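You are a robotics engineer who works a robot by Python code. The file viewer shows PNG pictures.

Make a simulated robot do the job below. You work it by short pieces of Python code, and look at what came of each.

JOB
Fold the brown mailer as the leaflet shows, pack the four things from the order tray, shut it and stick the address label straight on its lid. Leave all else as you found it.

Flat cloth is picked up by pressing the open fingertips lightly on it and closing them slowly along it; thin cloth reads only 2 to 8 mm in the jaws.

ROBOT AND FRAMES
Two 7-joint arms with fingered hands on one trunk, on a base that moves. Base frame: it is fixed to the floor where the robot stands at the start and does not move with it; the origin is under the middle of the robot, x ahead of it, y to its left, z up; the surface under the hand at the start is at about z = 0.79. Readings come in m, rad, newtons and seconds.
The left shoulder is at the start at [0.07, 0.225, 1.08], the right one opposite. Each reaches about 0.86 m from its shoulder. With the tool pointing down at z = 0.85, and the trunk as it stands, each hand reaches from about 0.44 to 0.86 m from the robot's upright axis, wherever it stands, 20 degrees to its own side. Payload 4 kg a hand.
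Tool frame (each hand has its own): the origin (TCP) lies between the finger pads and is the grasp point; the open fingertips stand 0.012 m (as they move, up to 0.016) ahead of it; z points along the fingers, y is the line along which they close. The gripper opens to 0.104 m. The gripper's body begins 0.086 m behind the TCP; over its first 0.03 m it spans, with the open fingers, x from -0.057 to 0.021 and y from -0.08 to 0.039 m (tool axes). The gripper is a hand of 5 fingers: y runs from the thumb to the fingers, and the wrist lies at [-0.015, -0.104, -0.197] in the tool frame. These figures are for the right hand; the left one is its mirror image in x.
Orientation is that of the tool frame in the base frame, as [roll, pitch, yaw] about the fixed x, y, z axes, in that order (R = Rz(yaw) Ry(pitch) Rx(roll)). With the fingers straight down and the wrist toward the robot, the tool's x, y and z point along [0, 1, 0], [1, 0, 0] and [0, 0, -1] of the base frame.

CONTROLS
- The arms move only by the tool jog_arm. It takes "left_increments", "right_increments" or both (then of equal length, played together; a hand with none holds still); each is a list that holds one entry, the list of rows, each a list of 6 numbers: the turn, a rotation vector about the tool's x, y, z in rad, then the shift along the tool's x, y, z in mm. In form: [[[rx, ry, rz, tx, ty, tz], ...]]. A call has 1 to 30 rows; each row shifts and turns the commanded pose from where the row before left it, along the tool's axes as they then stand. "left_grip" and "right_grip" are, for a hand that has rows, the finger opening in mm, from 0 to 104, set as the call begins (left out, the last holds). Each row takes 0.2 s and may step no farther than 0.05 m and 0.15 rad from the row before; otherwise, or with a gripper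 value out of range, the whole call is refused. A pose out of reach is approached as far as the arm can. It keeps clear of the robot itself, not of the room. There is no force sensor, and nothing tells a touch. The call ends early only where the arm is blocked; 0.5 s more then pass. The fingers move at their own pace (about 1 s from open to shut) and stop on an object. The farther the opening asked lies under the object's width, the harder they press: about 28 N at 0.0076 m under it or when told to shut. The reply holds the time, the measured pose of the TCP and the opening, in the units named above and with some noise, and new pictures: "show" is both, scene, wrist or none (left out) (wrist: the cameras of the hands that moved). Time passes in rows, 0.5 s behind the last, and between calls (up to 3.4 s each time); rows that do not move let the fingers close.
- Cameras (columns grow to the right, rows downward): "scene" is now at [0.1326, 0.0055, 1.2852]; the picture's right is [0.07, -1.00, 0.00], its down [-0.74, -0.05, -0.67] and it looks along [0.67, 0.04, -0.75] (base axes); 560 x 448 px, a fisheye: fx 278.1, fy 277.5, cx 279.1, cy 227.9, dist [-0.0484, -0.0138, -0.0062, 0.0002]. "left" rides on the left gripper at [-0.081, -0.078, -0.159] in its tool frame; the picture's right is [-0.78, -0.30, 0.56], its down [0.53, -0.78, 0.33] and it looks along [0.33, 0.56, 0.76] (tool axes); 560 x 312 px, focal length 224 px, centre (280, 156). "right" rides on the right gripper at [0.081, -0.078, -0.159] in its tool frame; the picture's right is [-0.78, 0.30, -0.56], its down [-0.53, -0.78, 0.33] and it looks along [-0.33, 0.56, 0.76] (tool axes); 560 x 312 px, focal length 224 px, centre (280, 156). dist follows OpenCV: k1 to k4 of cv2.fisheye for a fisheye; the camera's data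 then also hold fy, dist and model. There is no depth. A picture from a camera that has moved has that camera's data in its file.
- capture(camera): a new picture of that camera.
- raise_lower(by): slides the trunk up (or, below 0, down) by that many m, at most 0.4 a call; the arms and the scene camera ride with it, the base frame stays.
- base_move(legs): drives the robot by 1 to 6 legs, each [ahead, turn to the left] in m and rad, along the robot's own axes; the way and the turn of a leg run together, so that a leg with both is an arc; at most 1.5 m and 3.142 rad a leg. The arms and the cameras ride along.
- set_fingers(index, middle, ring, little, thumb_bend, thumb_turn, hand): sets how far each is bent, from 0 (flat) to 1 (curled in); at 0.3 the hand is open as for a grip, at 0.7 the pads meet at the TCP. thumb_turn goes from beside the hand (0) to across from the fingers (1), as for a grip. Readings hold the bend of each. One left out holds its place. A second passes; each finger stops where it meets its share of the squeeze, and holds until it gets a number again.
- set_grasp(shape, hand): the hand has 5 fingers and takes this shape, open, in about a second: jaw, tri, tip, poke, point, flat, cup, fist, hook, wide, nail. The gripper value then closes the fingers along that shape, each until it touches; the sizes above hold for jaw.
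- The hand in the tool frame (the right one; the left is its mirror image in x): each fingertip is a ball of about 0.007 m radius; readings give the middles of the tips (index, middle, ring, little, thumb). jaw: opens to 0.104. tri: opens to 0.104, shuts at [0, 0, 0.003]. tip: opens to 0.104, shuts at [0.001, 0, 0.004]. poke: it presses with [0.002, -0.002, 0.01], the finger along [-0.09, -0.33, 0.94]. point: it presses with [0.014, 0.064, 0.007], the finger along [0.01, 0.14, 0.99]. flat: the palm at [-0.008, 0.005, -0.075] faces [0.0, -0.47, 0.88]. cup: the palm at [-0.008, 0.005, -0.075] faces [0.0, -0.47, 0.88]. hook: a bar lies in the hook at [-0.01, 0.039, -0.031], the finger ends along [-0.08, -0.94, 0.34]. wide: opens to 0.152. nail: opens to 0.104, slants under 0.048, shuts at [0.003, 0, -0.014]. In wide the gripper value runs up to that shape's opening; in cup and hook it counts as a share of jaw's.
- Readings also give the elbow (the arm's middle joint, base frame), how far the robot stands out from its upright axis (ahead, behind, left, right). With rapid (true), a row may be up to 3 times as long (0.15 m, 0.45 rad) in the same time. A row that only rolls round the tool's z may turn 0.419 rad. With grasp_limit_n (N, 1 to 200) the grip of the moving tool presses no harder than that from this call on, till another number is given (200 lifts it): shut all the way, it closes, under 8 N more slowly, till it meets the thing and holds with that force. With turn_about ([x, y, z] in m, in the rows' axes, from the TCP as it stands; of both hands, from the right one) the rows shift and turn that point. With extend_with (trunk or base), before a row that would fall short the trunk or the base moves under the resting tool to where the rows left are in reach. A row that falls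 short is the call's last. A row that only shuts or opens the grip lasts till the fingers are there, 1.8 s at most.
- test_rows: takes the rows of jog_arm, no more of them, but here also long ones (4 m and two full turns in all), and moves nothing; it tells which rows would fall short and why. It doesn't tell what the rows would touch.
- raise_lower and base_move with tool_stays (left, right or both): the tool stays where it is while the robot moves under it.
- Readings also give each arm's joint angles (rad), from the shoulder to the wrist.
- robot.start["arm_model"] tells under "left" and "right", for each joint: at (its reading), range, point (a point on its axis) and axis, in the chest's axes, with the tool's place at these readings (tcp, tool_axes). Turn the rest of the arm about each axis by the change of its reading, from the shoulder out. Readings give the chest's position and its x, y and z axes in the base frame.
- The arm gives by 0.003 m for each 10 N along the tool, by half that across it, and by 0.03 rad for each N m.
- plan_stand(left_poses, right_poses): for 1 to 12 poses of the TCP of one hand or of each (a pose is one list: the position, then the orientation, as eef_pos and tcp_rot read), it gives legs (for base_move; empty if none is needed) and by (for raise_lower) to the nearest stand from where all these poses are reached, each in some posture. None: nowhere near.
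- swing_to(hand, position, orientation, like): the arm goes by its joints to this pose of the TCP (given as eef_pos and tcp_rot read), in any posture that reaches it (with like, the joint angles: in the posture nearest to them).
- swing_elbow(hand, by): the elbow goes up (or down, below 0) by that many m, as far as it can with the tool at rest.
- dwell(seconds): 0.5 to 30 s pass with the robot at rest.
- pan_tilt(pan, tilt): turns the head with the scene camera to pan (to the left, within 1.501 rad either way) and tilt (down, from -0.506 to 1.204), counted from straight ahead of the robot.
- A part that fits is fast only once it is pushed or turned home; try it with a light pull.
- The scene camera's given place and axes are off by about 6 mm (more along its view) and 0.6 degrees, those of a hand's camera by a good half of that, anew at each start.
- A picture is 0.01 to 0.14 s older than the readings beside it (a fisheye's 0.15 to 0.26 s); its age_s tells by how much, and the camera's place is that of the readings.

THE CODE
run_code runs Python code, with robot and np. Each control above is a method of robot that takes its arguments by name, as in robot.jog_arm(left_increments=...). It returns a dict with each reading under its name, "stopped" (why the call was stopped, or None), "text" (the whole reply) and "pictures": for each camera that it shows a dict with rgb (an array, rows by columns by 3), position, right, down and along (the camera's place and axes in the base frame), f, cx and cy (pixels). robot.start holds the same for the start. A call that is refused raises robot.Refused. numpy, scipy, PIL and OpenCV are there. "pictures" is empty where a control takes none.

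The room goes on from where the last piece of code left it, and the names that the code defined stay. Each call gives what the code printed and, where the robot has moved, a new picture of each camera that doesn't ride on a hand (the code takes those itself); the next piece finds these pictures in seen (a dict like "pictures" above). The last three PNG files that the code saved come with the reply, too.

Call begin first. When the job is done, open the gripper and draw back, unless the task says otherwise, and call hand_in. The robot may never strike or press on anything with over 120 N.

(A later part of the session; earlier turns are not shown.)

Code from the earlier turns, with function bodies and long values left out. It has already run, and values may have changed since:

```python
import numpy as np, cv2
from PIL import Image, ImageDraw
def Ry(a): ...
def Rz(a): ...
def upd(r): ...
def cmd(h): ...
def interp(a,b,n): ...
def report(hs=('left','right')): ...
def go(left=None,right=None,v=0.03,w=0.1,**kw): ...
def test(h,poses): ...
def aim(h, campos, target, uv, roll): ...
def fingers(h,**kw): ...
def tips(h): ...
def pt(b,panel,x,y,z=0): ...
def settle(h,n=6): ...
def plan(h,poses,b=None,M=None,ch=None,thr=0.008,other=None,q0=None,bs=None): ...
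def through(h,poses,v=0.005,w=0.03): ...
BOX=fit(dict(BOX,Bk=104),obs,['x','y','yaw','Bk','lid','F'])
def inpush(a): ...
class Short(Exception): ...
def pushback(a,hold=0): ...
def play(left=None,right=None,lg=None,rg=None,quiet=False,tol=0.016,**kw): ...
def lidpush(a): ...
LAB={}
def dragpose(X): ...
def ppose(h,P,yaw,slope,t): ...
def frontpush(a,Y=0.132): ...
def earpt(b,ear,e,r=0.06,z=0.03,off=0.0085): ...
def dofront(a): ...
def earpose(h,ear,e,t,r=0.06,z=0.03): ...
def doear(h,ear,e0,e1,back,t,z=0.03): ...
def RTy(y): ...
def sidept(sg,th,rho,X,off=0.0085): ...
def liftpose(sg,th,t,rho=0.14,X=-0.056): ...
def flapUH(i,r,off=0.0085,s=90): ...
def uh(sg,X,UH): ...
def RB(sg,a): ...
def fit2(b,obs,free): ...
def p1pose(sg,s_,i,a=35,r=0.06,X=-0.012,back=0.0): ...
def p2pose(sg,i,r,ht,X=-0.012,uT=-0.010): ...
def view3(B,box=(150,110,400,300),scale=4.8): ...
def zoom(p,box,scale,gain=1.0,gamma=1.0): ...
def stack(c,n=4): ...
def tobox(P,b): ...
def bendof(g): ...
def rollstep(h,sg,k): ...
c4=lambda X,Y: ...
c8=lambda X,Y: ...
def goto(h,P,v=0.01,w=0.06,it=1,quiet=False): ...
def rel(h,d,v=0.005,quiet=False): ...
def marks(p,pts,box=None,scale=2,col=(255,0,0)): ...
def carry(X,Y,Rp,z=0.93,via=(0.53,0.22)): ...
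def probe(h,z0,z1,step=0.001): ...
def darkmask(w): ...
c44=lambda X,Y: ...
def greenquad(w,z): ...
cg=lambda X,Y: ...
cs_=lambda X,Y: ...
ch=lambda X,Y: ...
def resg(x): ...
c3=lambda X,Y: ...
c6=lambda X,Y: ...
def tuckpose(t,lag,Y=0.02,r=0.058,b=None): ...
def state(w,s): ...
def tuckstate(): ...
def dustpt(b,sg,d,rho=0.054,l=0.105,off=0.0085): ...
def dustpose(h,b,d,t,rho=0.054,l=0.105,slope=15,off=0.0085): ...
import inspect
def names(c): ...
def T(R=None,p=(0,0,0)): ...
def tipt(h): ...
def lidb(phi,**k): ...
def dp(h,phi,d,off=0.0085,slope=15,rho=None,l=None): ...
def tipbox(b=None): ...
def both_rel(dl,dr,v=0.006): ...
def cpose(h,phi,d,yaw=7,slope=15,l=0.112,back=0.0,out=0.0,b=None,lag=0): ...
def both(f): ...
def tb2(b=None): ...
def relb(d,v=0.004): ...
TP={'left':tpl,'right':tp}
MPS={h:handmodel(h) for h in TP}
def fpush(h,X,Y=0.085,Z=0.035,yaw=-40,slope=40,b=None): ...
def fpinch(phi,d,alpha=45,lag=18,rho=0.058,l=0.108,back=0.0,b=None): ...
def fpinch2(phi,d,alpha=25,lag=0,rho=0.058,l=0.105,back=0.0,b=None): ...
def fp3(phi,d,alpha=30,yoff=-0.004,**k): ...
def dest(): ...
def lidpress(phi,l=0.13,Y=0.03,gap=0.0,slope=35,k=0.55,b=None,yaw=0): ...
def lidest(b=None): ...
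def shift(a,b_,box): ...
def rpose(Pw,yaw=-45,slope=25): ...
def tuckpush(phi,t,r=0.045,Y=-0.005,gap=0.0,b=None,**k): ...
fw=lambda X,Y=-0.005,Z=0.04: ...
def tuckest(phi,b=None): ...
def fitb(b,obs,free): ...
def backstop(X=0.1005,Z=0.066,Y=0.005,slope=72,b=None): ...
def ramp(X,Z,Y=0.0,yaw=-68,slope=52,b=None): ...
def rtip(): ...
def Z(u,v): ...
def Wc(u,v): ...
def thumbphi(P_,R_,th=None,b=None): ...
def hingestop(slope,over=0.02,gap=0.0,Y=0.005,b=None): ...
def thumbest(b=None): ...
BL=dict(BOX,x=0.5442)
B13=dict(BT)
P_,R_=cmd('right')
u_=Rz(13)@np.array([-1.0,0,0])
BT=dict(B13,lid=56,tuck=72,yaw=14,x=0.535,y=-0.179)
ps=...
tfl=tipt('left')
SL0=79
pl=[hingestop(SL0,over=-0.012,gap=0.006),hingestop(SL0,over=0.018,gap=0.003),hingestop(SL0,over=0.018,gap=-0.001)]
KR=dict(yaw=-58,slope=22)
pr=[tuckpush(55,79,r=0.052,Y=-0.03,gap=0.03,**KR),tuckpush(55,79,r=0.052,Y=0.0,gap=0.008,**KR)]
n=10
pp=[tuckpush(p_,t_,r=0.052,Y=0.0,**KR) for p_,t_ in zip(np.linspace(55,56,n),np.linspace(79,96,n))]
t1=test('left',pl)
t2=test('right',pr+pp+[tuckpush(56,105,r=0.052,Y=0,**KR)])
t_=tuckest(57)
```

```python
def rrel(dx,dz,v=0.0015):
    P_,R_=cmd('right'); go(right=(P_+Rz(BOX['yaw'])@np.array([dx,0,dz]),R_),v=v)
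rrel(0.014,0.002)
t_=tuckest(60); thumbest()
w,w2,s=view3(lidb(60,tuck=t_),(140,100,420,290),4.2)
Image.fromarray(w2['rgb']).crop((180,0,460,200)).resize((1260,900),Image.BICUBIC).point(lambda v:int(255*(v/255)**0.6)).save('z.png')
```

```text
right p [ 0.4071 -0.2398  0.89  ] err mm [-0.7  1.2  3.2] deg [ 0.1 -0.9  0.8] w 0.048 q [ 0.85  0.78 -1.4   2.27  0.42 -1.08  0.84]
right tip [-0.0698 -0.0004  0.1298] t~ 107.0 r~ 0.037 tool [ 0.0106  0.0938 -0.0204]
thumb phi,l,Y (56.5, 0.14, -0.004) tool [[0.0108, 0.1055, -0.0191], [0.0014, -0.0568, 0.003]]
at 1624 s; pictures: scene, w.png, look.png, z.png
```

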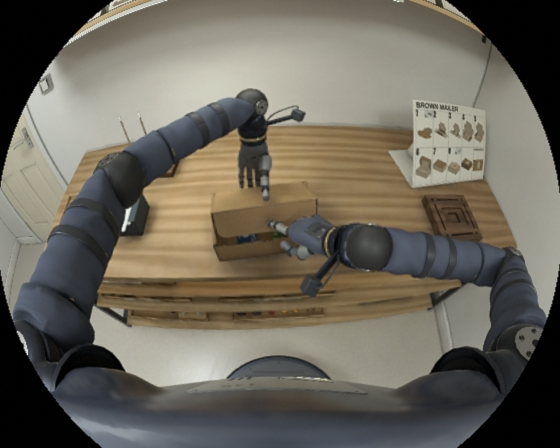

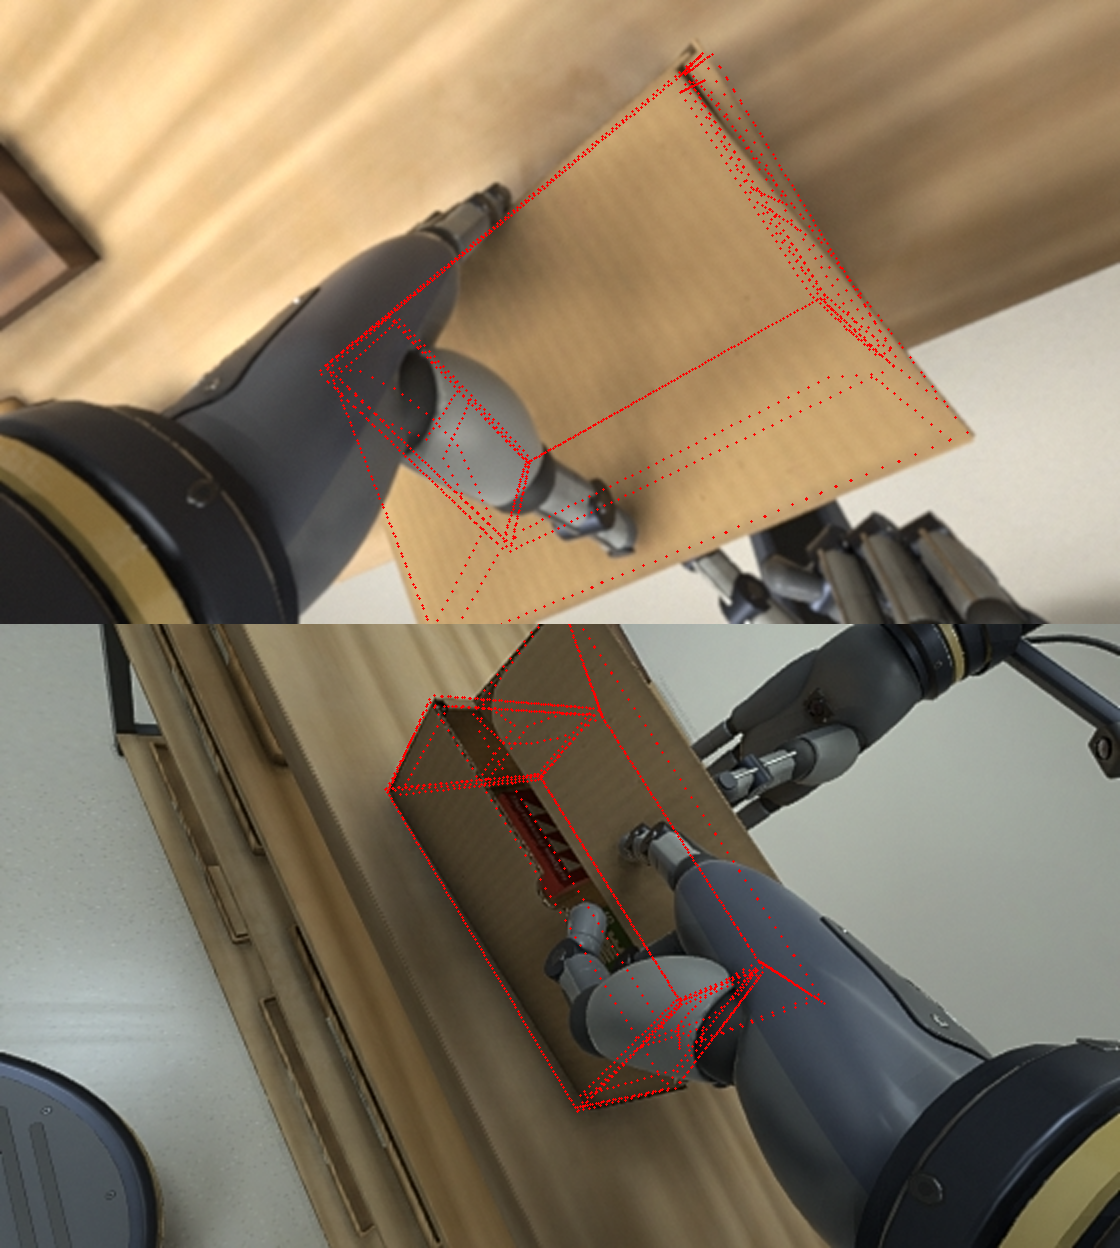

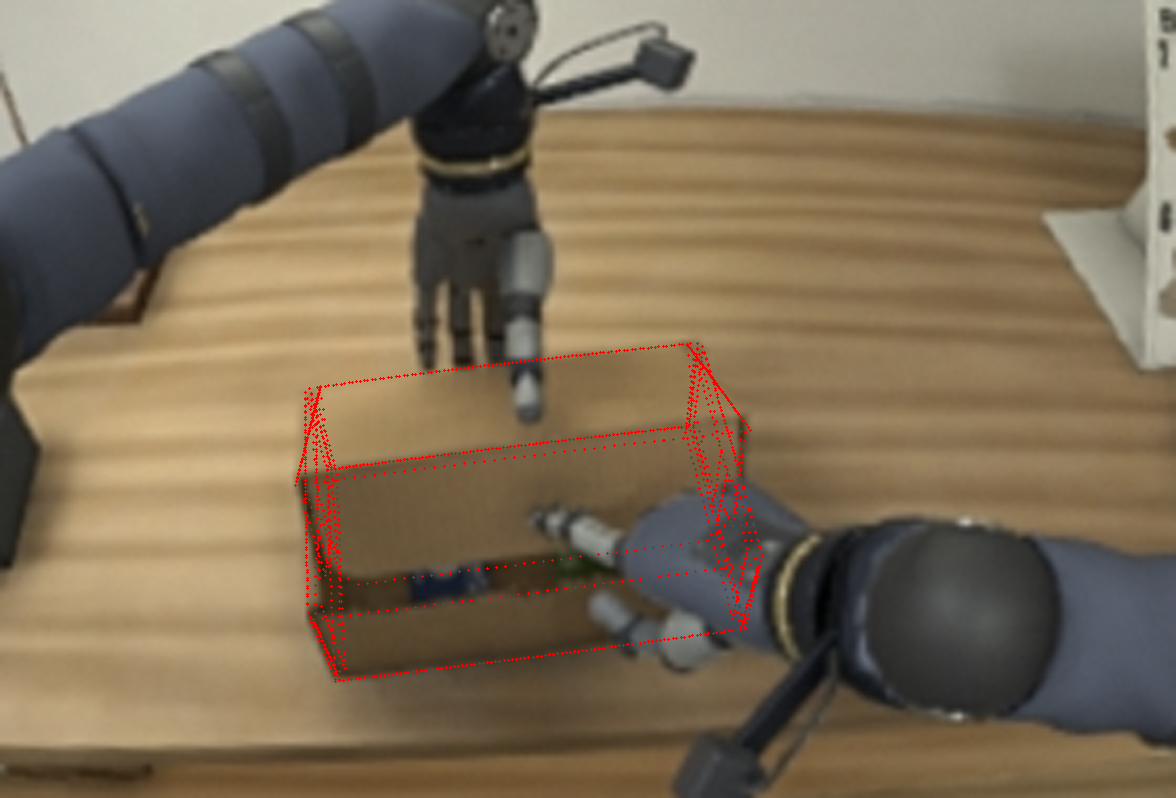

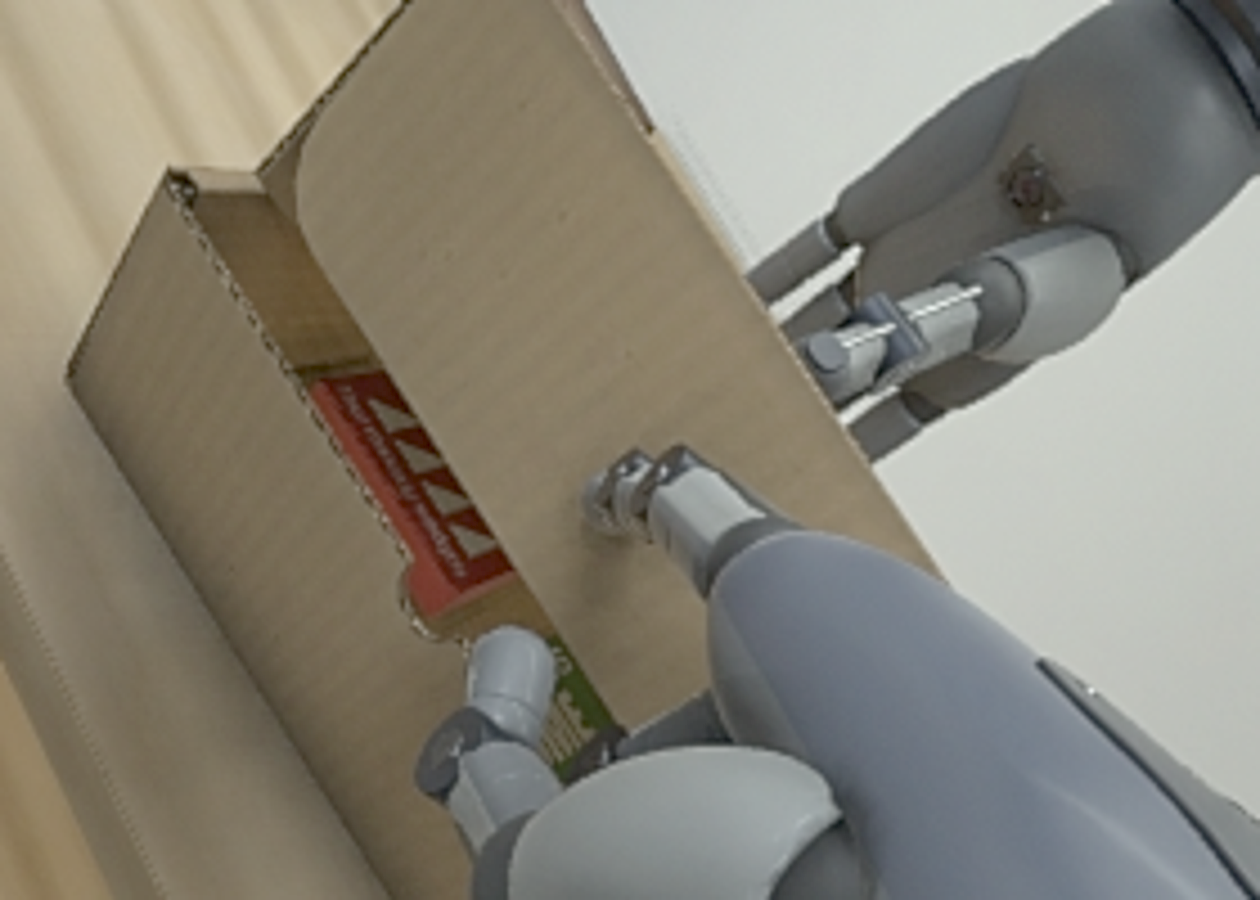

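```python
n=14
P_,R_=cmd('right'); Rb=Rz(BOX['yaw'])
fr=np.linspace(0,1,n+1)[1:]
pr=[(P_+Rb@np.array([np.interp(f_,[0,0.5,1],[0,-0.003,-0.007]),0,-0.033*f_]),R_) for f_ in fr]
pl=[hingestop(79-14*f_,over=0.018,gap=-0.001+0.003*f_) for f_ in fr]
play(left=pl,right=pr,quiet=True)
report(); p_=thumbest(); t_=tuckest(p_)
w,w2,s=view3(lidb(p_,tuck=t_),(140,100,420,290),4.2)
Image.fromarray(w2['rgb']).crop((180,0,460,200)).resize((1260,900),Image.BICUBIC).point(lambda v:int(255*(v/255)**0.6)).save('z.png')
```

```text
left p [ 0.5473 -0.1733  0.9006] err mm [-0.2  0.3 -0.8] deg [-0.2 -0.1  0.2] w 0.1406 q [ 1.31  0.27 -1.48  1.25  1.32 -1.5   1.12]
right p [ 0.4014 -0.2418  0.8571] err mm [ 0.6 -0.1  3.3] deg [ 0.1 -0.3  0.4] w 0.0552 q [ 0.78  0.77 -1.42  2.22  0.33 -1.02  0.85]
thumb phi,l,Y (68.8, 0.136, -0.003) tool [[0.0108, 0.1055, -0.0191], [0.0032, -0.0557, 0.002]]
right tip [-0.0763  0.0098  0.1071] t~ 104.7 r~ 0.036 tool [ 0.0215  0.1003 -0.0307]
at 1627 s; pictures: scene, w.png, look.png, z.png
```

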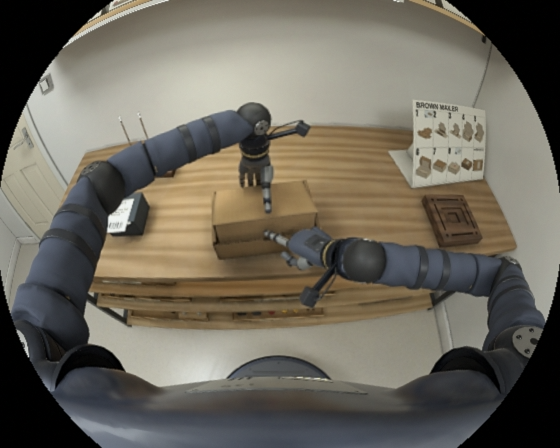

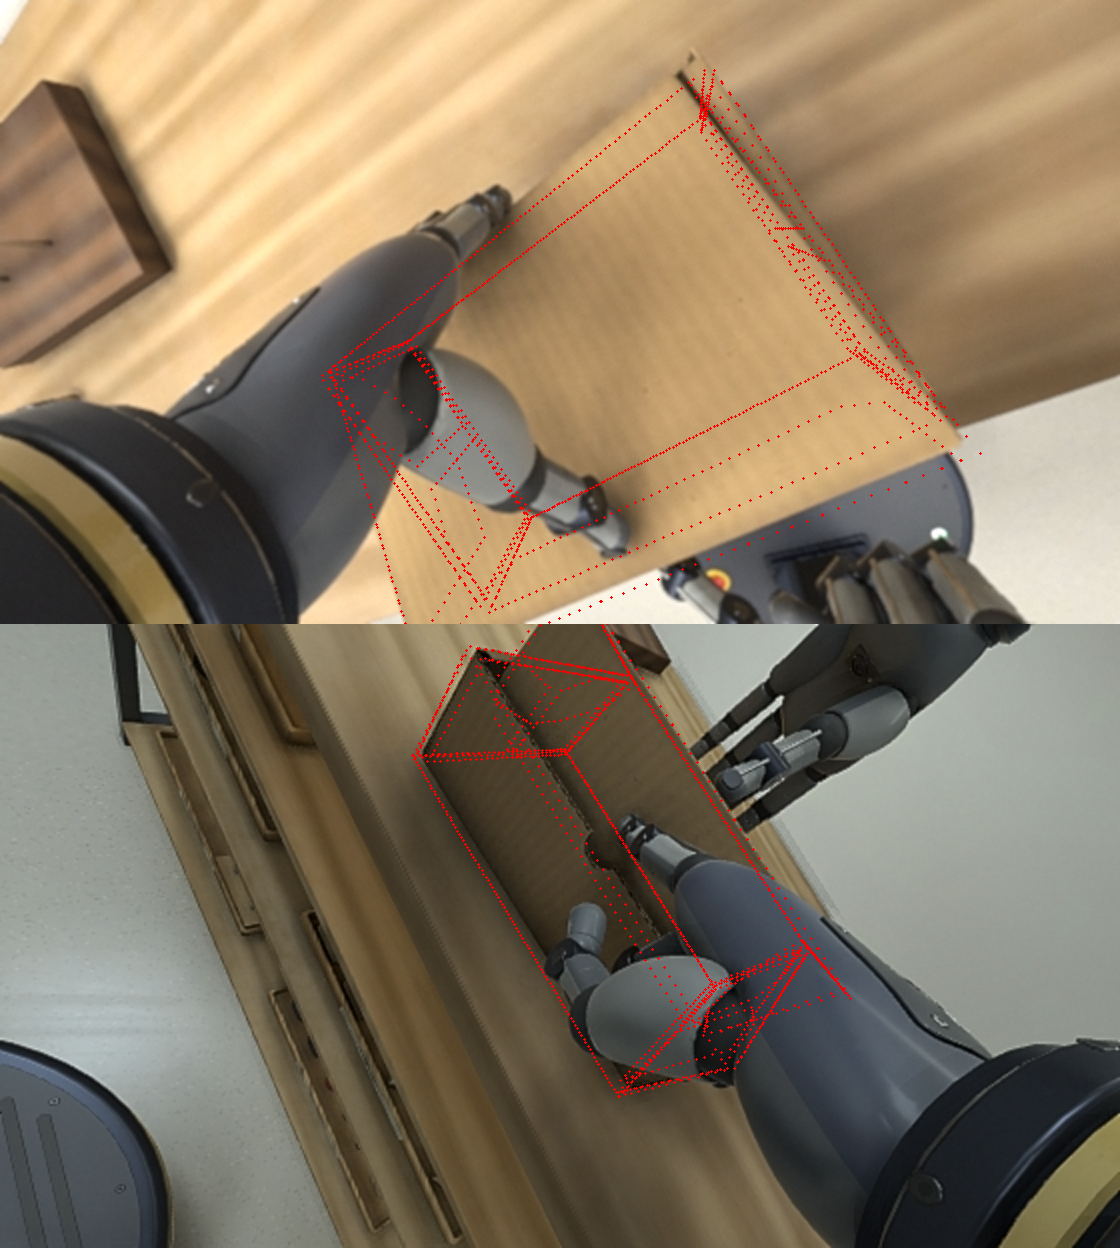

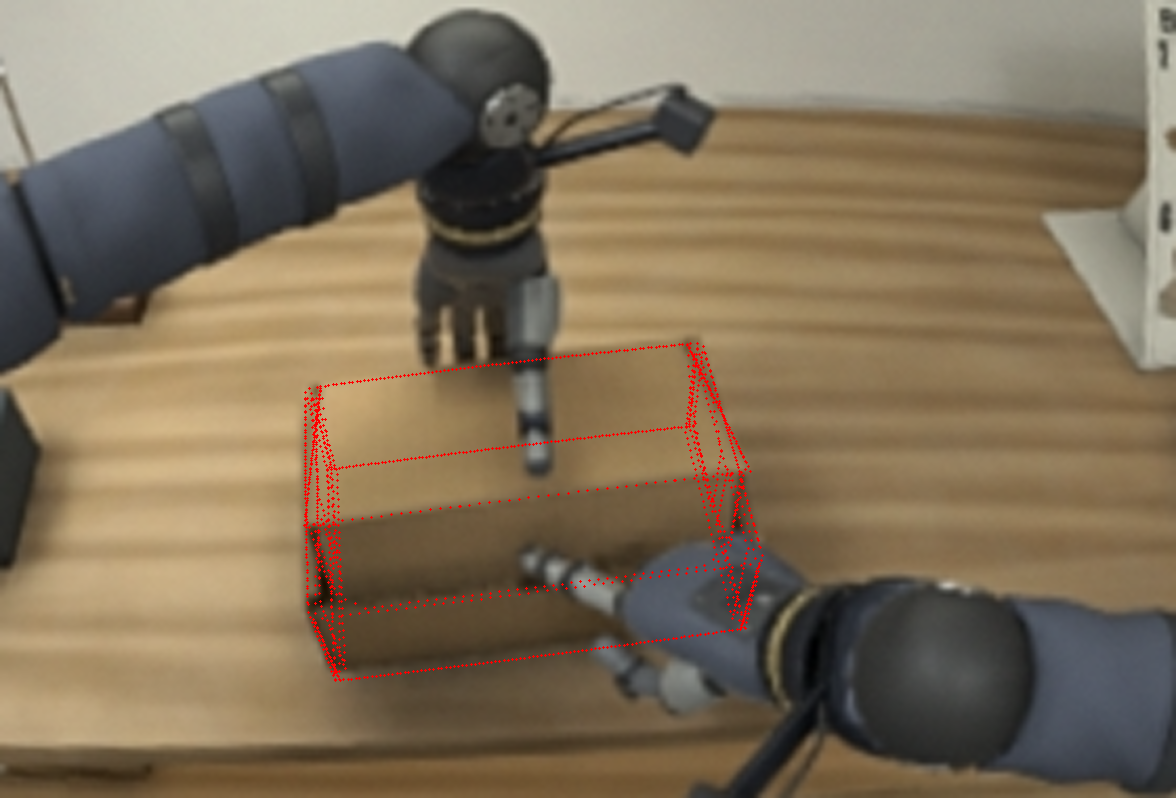

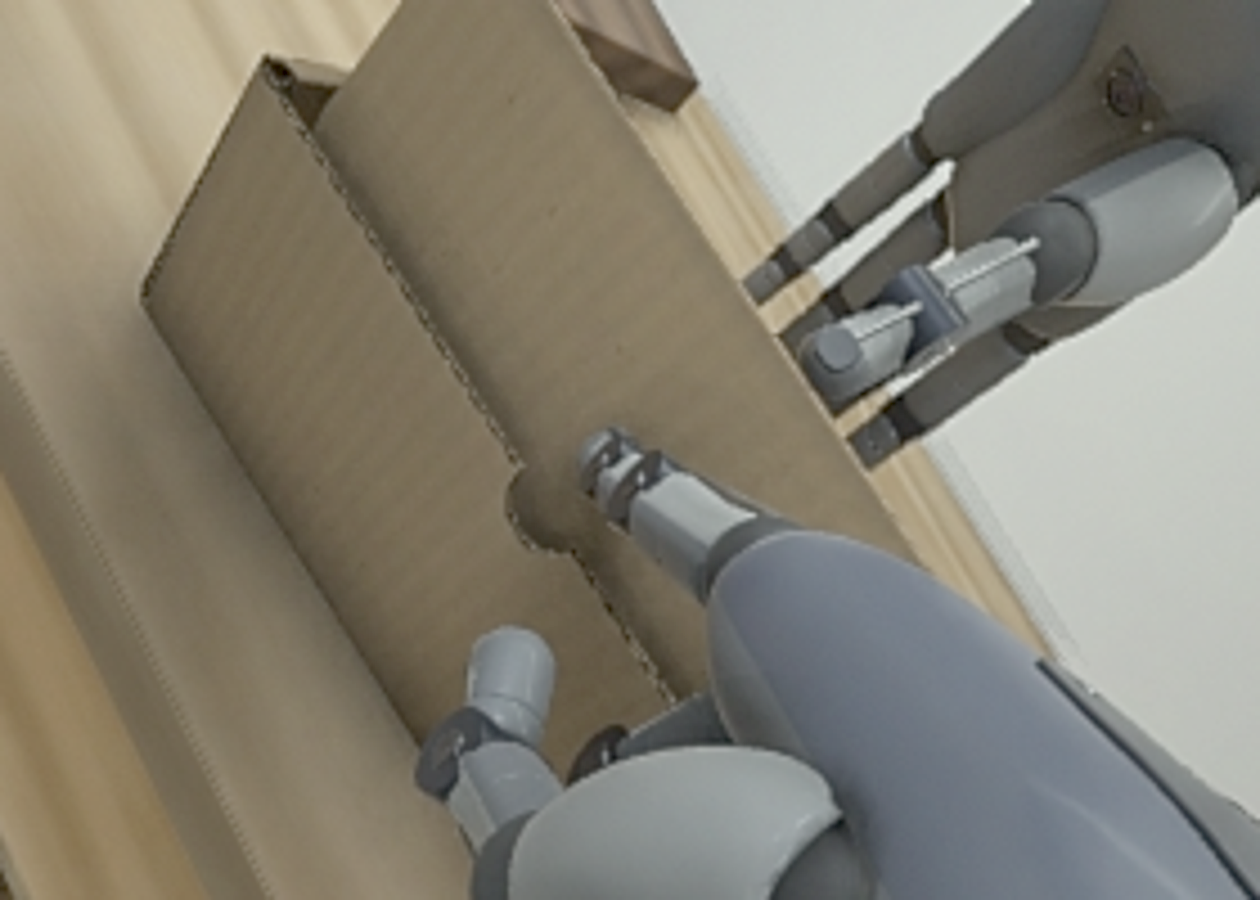

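```python
rrel(-0.035,0.004,v=0.005)
BOX.update(x=0.5445,y=-0.168,yaw=6.0)
BLx=dict(BOX,x=0.541,yaw=5.5)
sls=np.linspace(65,45,15)[1:]
pl=[hingestop(sl,over=0.018,gap=g_,b=BLx) for sl,g_ in zip(sls,np.linspace(0.002,0.008,14))]
print([thumbphi(*p) for p in pl[::4]+pl[-1:]])
play(left=pl,quiet=True)
report(); p_=thumbest()
w,w2,s=view3(lidb(p_,tuck=94),(140,100,420,290),4.2)
Image.fromarray(w2['rgb']).crop((180,0,460,200)).resize((1260,900),Image.BICUBIC).point(lambda v:int(255*(v/255)**0.6)).save('z.png')
```

```text
right p [ 0.3665 -0.2457  0.8603] err mm [ 0.5 -0.7  2.5] deg [ 0.1 -0.2  0.1] w 0.0517 q [ 0.74  0.81 -1.45  2.33  0.26 -1.08  0.9 ]
[(70.6, 0.14, -0.006), (75.6, 0.139, -0.006), (80.6, 0.138, -0.006), (85.6, 0.137, -0.006), (86.9, 0.137, -0.006)]
left p [ 0.5457 -0.1745  0.8774] err mm [-1.9 -1.  -0.2] deg [ 0.1  0.1 -0. ] w 0.141 q [ 1.3   0.35 -1.61  1.56  0.97 -1.38  1.43]
right p [ 0.3667 -0.2454  0.8604] err mm [ 0.7 -0.4  2.6] deg [ 0.  -0.1  0.3] w 0.0508 q [ 0.74  0.81 -1.45  2.33  0.26 -1.08  0.9 ]
thumb phi,l,Y (86.7, 0.14, -0.016) tool [[0.0108, 0.1055, -0.0191], [-0.0103, -0.0577, 0.0023]]
at 1633 s; pictures: scene, w.png, look.png, z.png
```

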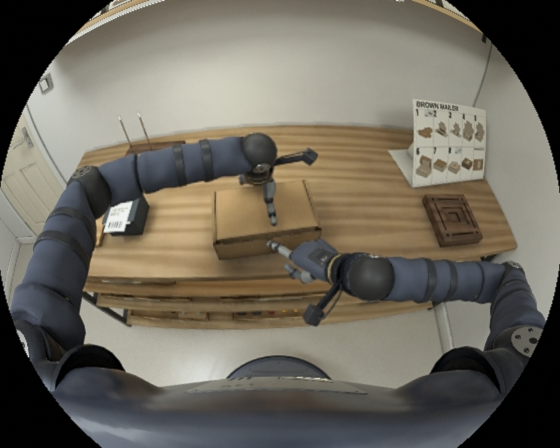

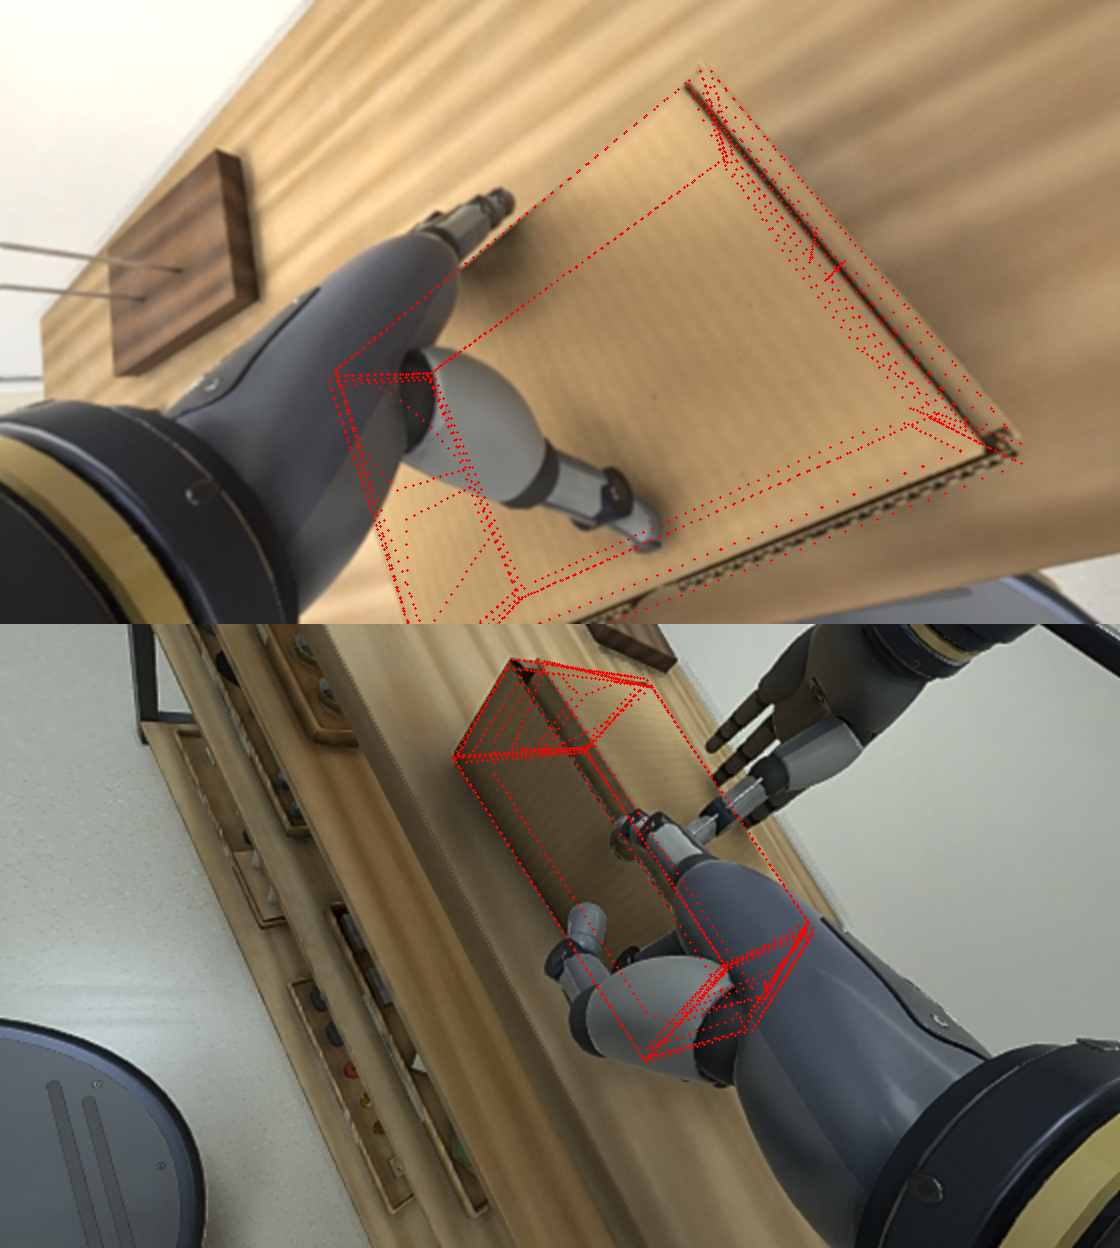

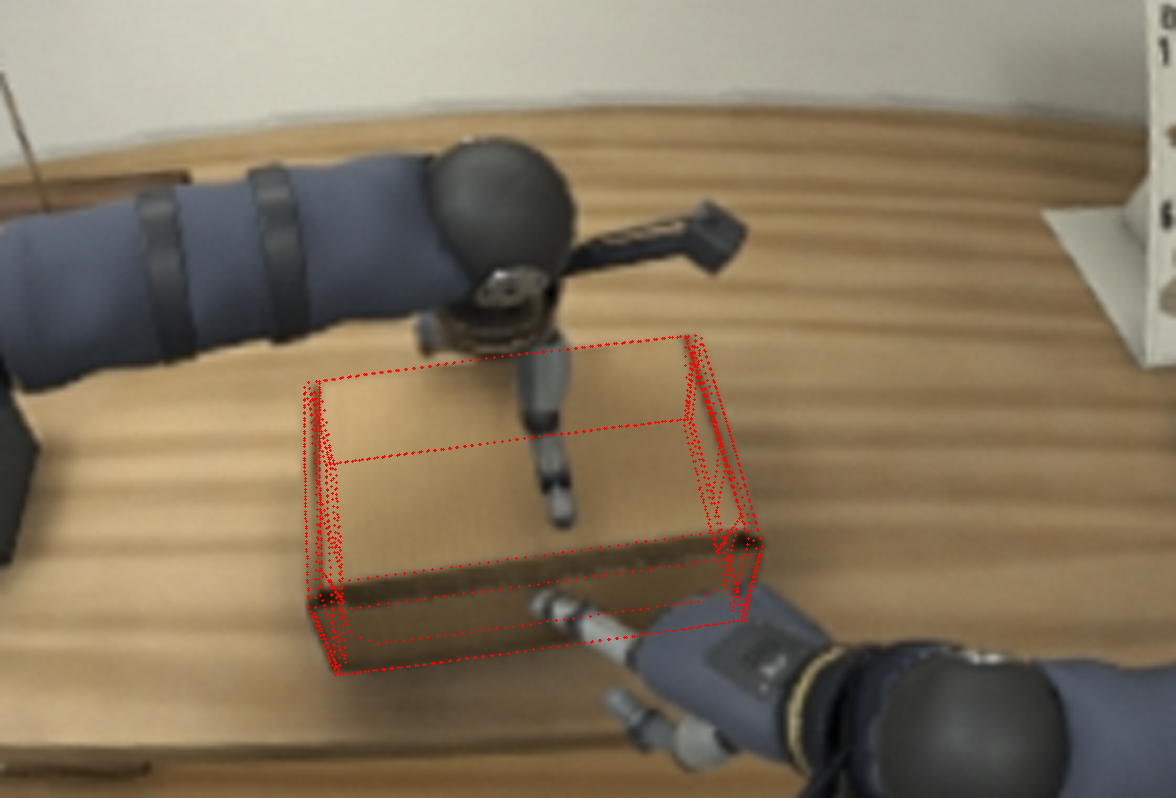

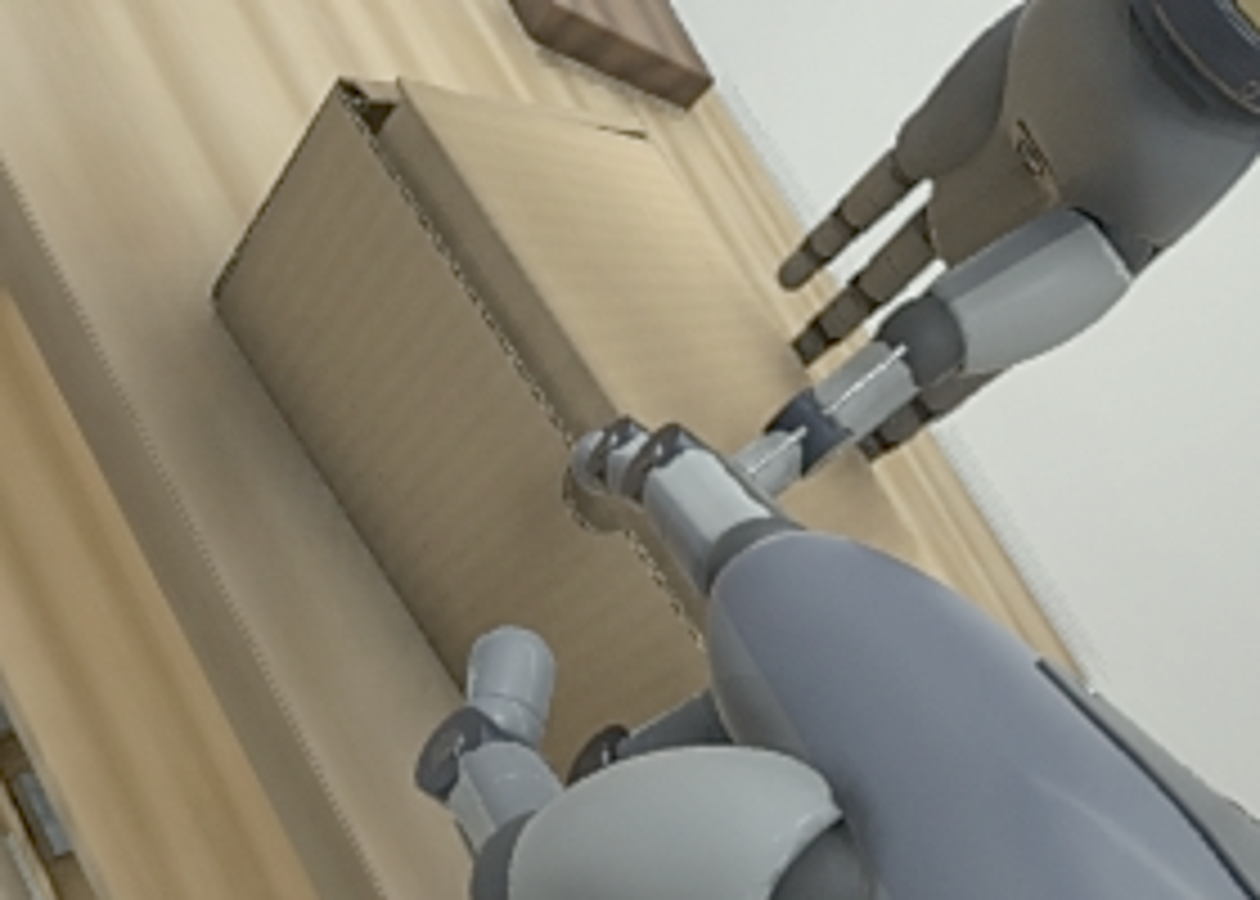

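```python
P_,R_=cmd('left')
def pitch_about_hinge(pose,deg,b=None):
    b=b or BOX; o=pt(b,'lid',0,0,0); Q=Rz(b['yaw'])@Ry(-deg)@Rz(-b['yaw'])
    return (o+Q@(pose[0]-o),Q@pose[1])
p0=(P_,R_)
for dg in (2,4,5.5):
    go(left=pitch_about_hinge(p0,dg),v=0.0015,w=0.01); thumbest()
upd(robot.dwell(seconds=20)); report(); p_=thumbest()
a0=stack('right',2); s0=stack('scene',2)
P_,R_=cmd('left'); go(left=(P_+np.array([0,0,0.035]),R_),v=0.003)
upd(robot.dwell(seconds=3))
a1=stack('right',2); s1=stack('scene',2)
f=lambda p:np.array(Image.fromarray(p['rgb']).crop((200,0,440,170)).resize((840,595),Image.BICUBIC).point(lambda v:int(255*(v/255)**0.6)))
Image.fromarray(np.hstack([f(a0),f(a1)])).save('z.png')
w,w2,s=view3(lidb(90,tuck=94),(140,100,420,290),4.2)
```

```text
left p [ 0.5464 -0.1748  0.8738] err mm [-1.1 -1.3 -0.9] deg [ 0.3 -0.1  0.2] w 0.1408 q [ 1.3   0.36 -1.62  1.58  0.92 -1.38  1.47]
thumb phi,l,Y (88.7, 0.139, -0.016) tool [[0.0108, 0.1055, -0.0191], [-0.0094, -0.0573, 0.0015]]
left p [ 0.5469 -0.1729  0.8705] err mm [-0.7  0.6 -1.4] deg [ 0.  -0.   0.1] w 0.1402 q [ 1.29  0.36 -1.63  1.6   0.88 -1.38  1.5 ]
thumb phi,l,Y (90.7, 0.138, -0.012) tool [[0.0108, 0.1055, -0.0191], [-0.0072, -0.0573, 0.0012]]
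left p [ 0.5466 -0.174   0.8699] err mm [-1.1 -0.5  0.1] deg [ 0.  -0.   0.3] w 0.1403 q [ 1.29  0.36 -1.64  1.62  0.84 -1.38  1.52]
thumb phi,l,Y (92.0, 0.138, -0.013) tool [[0.0108, 0.1055, -0.0191], [-0.0074, -0.0569, 0.002]]
left p [ 0.5469 -0.1736  0.8698] err mm [-0.8 -0.1  0. ] deg [ 0.  -0.   0.3] w 0.1404 q [ 1.29  0.36 -1.64  1.62  0.84 -1.38  1.52]
right p [ 0.3666 -0.2455  0.8604] err mm [ 0.6 -0.5  2.6] deg [ 0.  -0.1  0.3] w 0.0508 q [ 0.74  0.81 -1.45  2.33  0.26 -1.08  0.9 ]
thumb phi,l,Y (91.8, 0.137, -0.009) tool [[0.0108, 0.1055, -0.0191], [-0.0037, -0.0562, 0.0014]]
left p [ 0.547  -0.1741  0.9026] err mm [-0.7 -0.6 -2.2] deg [ 0.  -0.   0.1] w 0.1396 q [ 1.34  0.38 -1.62  1.66  0.9  -1.42  1.51]
at 1662 s; pictures: scene, z.png, w.png, look.png
```

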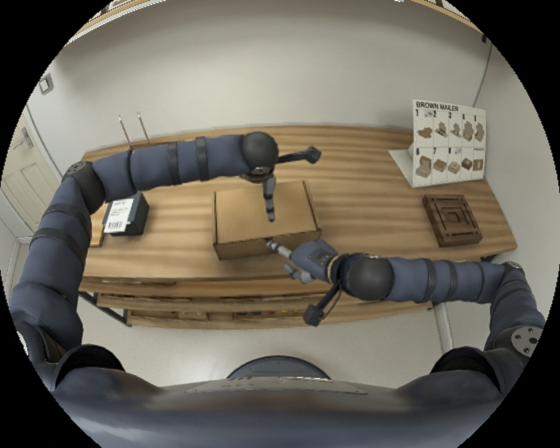

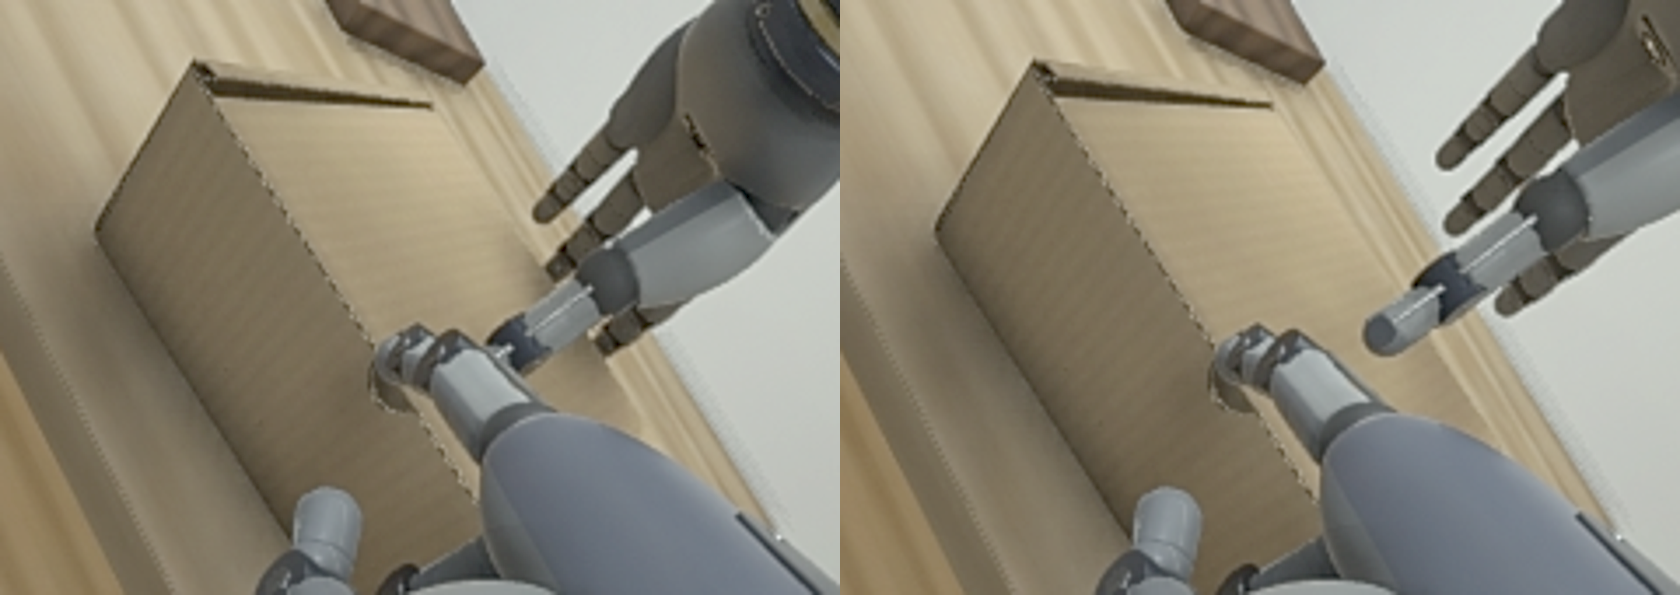

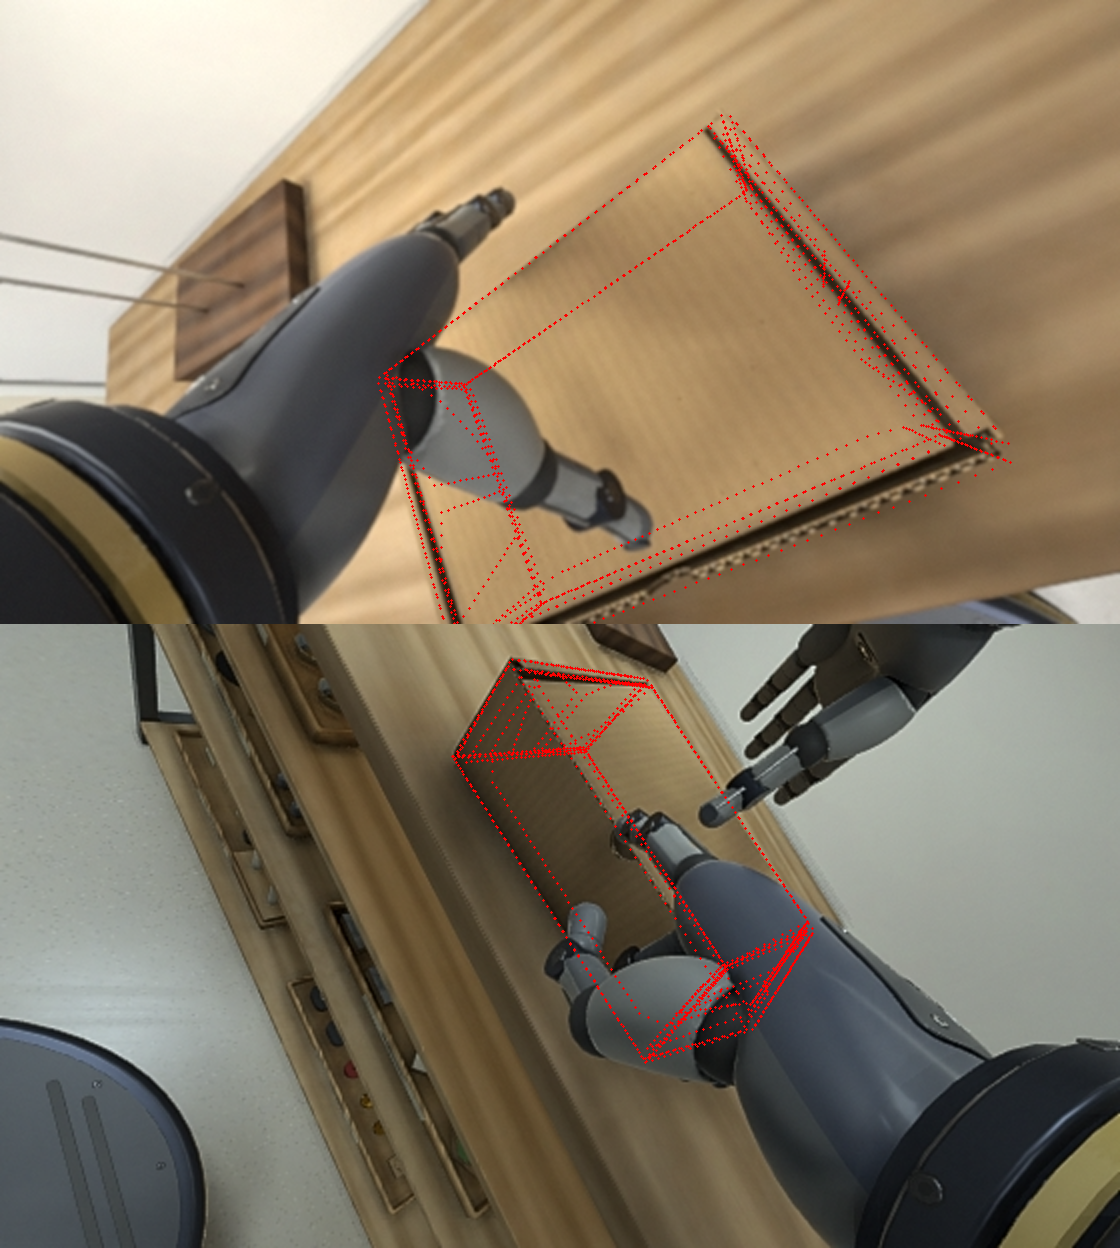

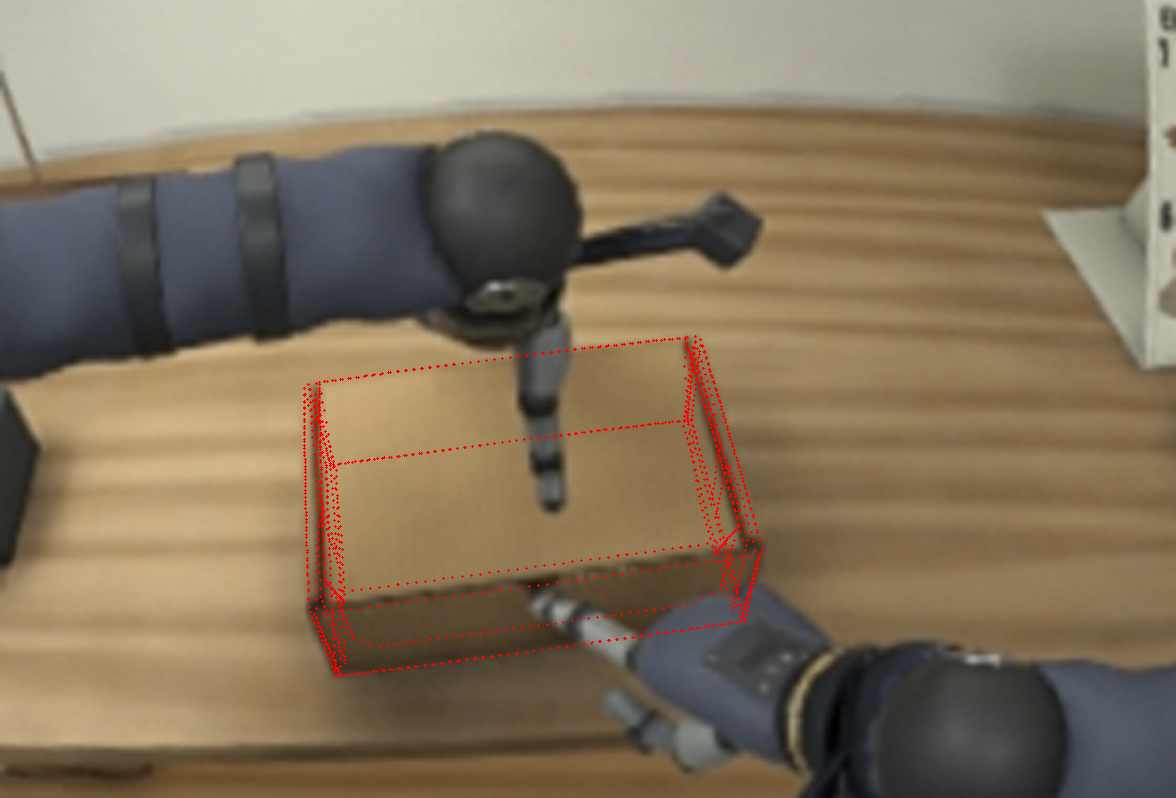

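```python
import os,glob
BOX.update(lid=92-(BOX['Bk']-90),tuck=93)
rel('left',(-0.01,0.03,0.06),0.012)
rrel(-0.0,0.05,v=0.01)
print(os.getcwd(),[(f,Image.open(f).size) for f in sorted(glob.glob('*.png'))])
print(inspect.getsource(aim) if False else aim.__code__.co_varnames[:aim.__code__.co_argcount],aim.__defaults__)
print(LAB)
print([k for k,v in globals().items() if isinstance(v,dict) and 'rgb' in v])
```

```text
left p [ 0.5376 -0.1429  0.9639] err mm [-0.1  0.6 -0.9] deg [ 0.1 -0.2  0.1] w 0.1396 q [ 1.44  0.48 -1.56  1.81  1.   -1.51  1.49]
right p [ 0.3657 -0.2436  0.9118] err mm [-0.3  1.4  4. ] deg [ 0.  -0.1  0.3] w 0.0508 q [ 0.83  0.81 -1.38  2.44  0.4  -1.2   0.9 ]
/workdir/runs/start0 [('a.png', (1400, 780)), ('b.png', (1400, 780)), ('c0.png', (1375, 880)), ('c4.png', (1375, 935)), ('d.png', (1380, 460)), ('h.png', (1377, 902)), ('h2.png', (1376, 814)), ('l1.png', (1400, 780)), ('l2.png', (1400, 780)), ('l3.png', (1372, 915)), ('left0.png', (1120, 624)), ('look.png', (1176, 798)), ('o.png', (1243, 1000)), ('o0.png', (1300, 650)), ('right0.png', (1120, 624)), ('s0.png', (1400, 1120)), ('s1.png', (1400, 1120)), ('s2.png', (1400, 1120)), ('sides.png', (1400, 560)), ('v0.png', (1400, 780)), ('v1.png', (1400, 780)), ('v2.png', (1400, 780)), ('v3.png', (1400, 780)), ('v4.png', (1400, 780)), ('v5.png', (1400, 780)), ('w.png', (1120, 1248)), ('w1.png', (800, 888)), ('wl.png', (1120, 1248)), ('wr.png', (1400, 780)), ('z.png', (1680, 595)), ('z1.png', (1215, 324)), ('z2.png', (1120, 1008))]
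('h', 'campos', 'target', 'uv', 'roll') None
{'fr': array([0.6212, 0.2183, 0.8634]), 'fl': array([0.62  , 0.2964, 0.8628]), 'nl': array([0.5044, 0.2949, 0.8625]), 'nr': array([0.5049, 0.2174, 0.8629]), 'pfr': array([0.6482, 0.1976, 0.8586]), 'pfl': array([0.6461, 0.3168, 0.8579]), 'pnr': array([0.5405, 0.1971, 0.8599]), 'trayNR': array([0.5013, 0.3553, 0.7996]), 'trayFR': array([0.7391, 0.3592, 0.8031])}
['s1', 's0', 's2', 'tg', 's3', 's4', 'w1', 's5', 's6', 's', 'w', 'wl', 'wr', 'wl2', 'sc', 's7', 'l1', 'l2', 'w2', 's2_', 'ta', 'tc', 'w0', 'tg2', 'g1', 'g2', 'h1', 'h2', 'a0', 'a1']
at 1665 s; pictures: scene
```

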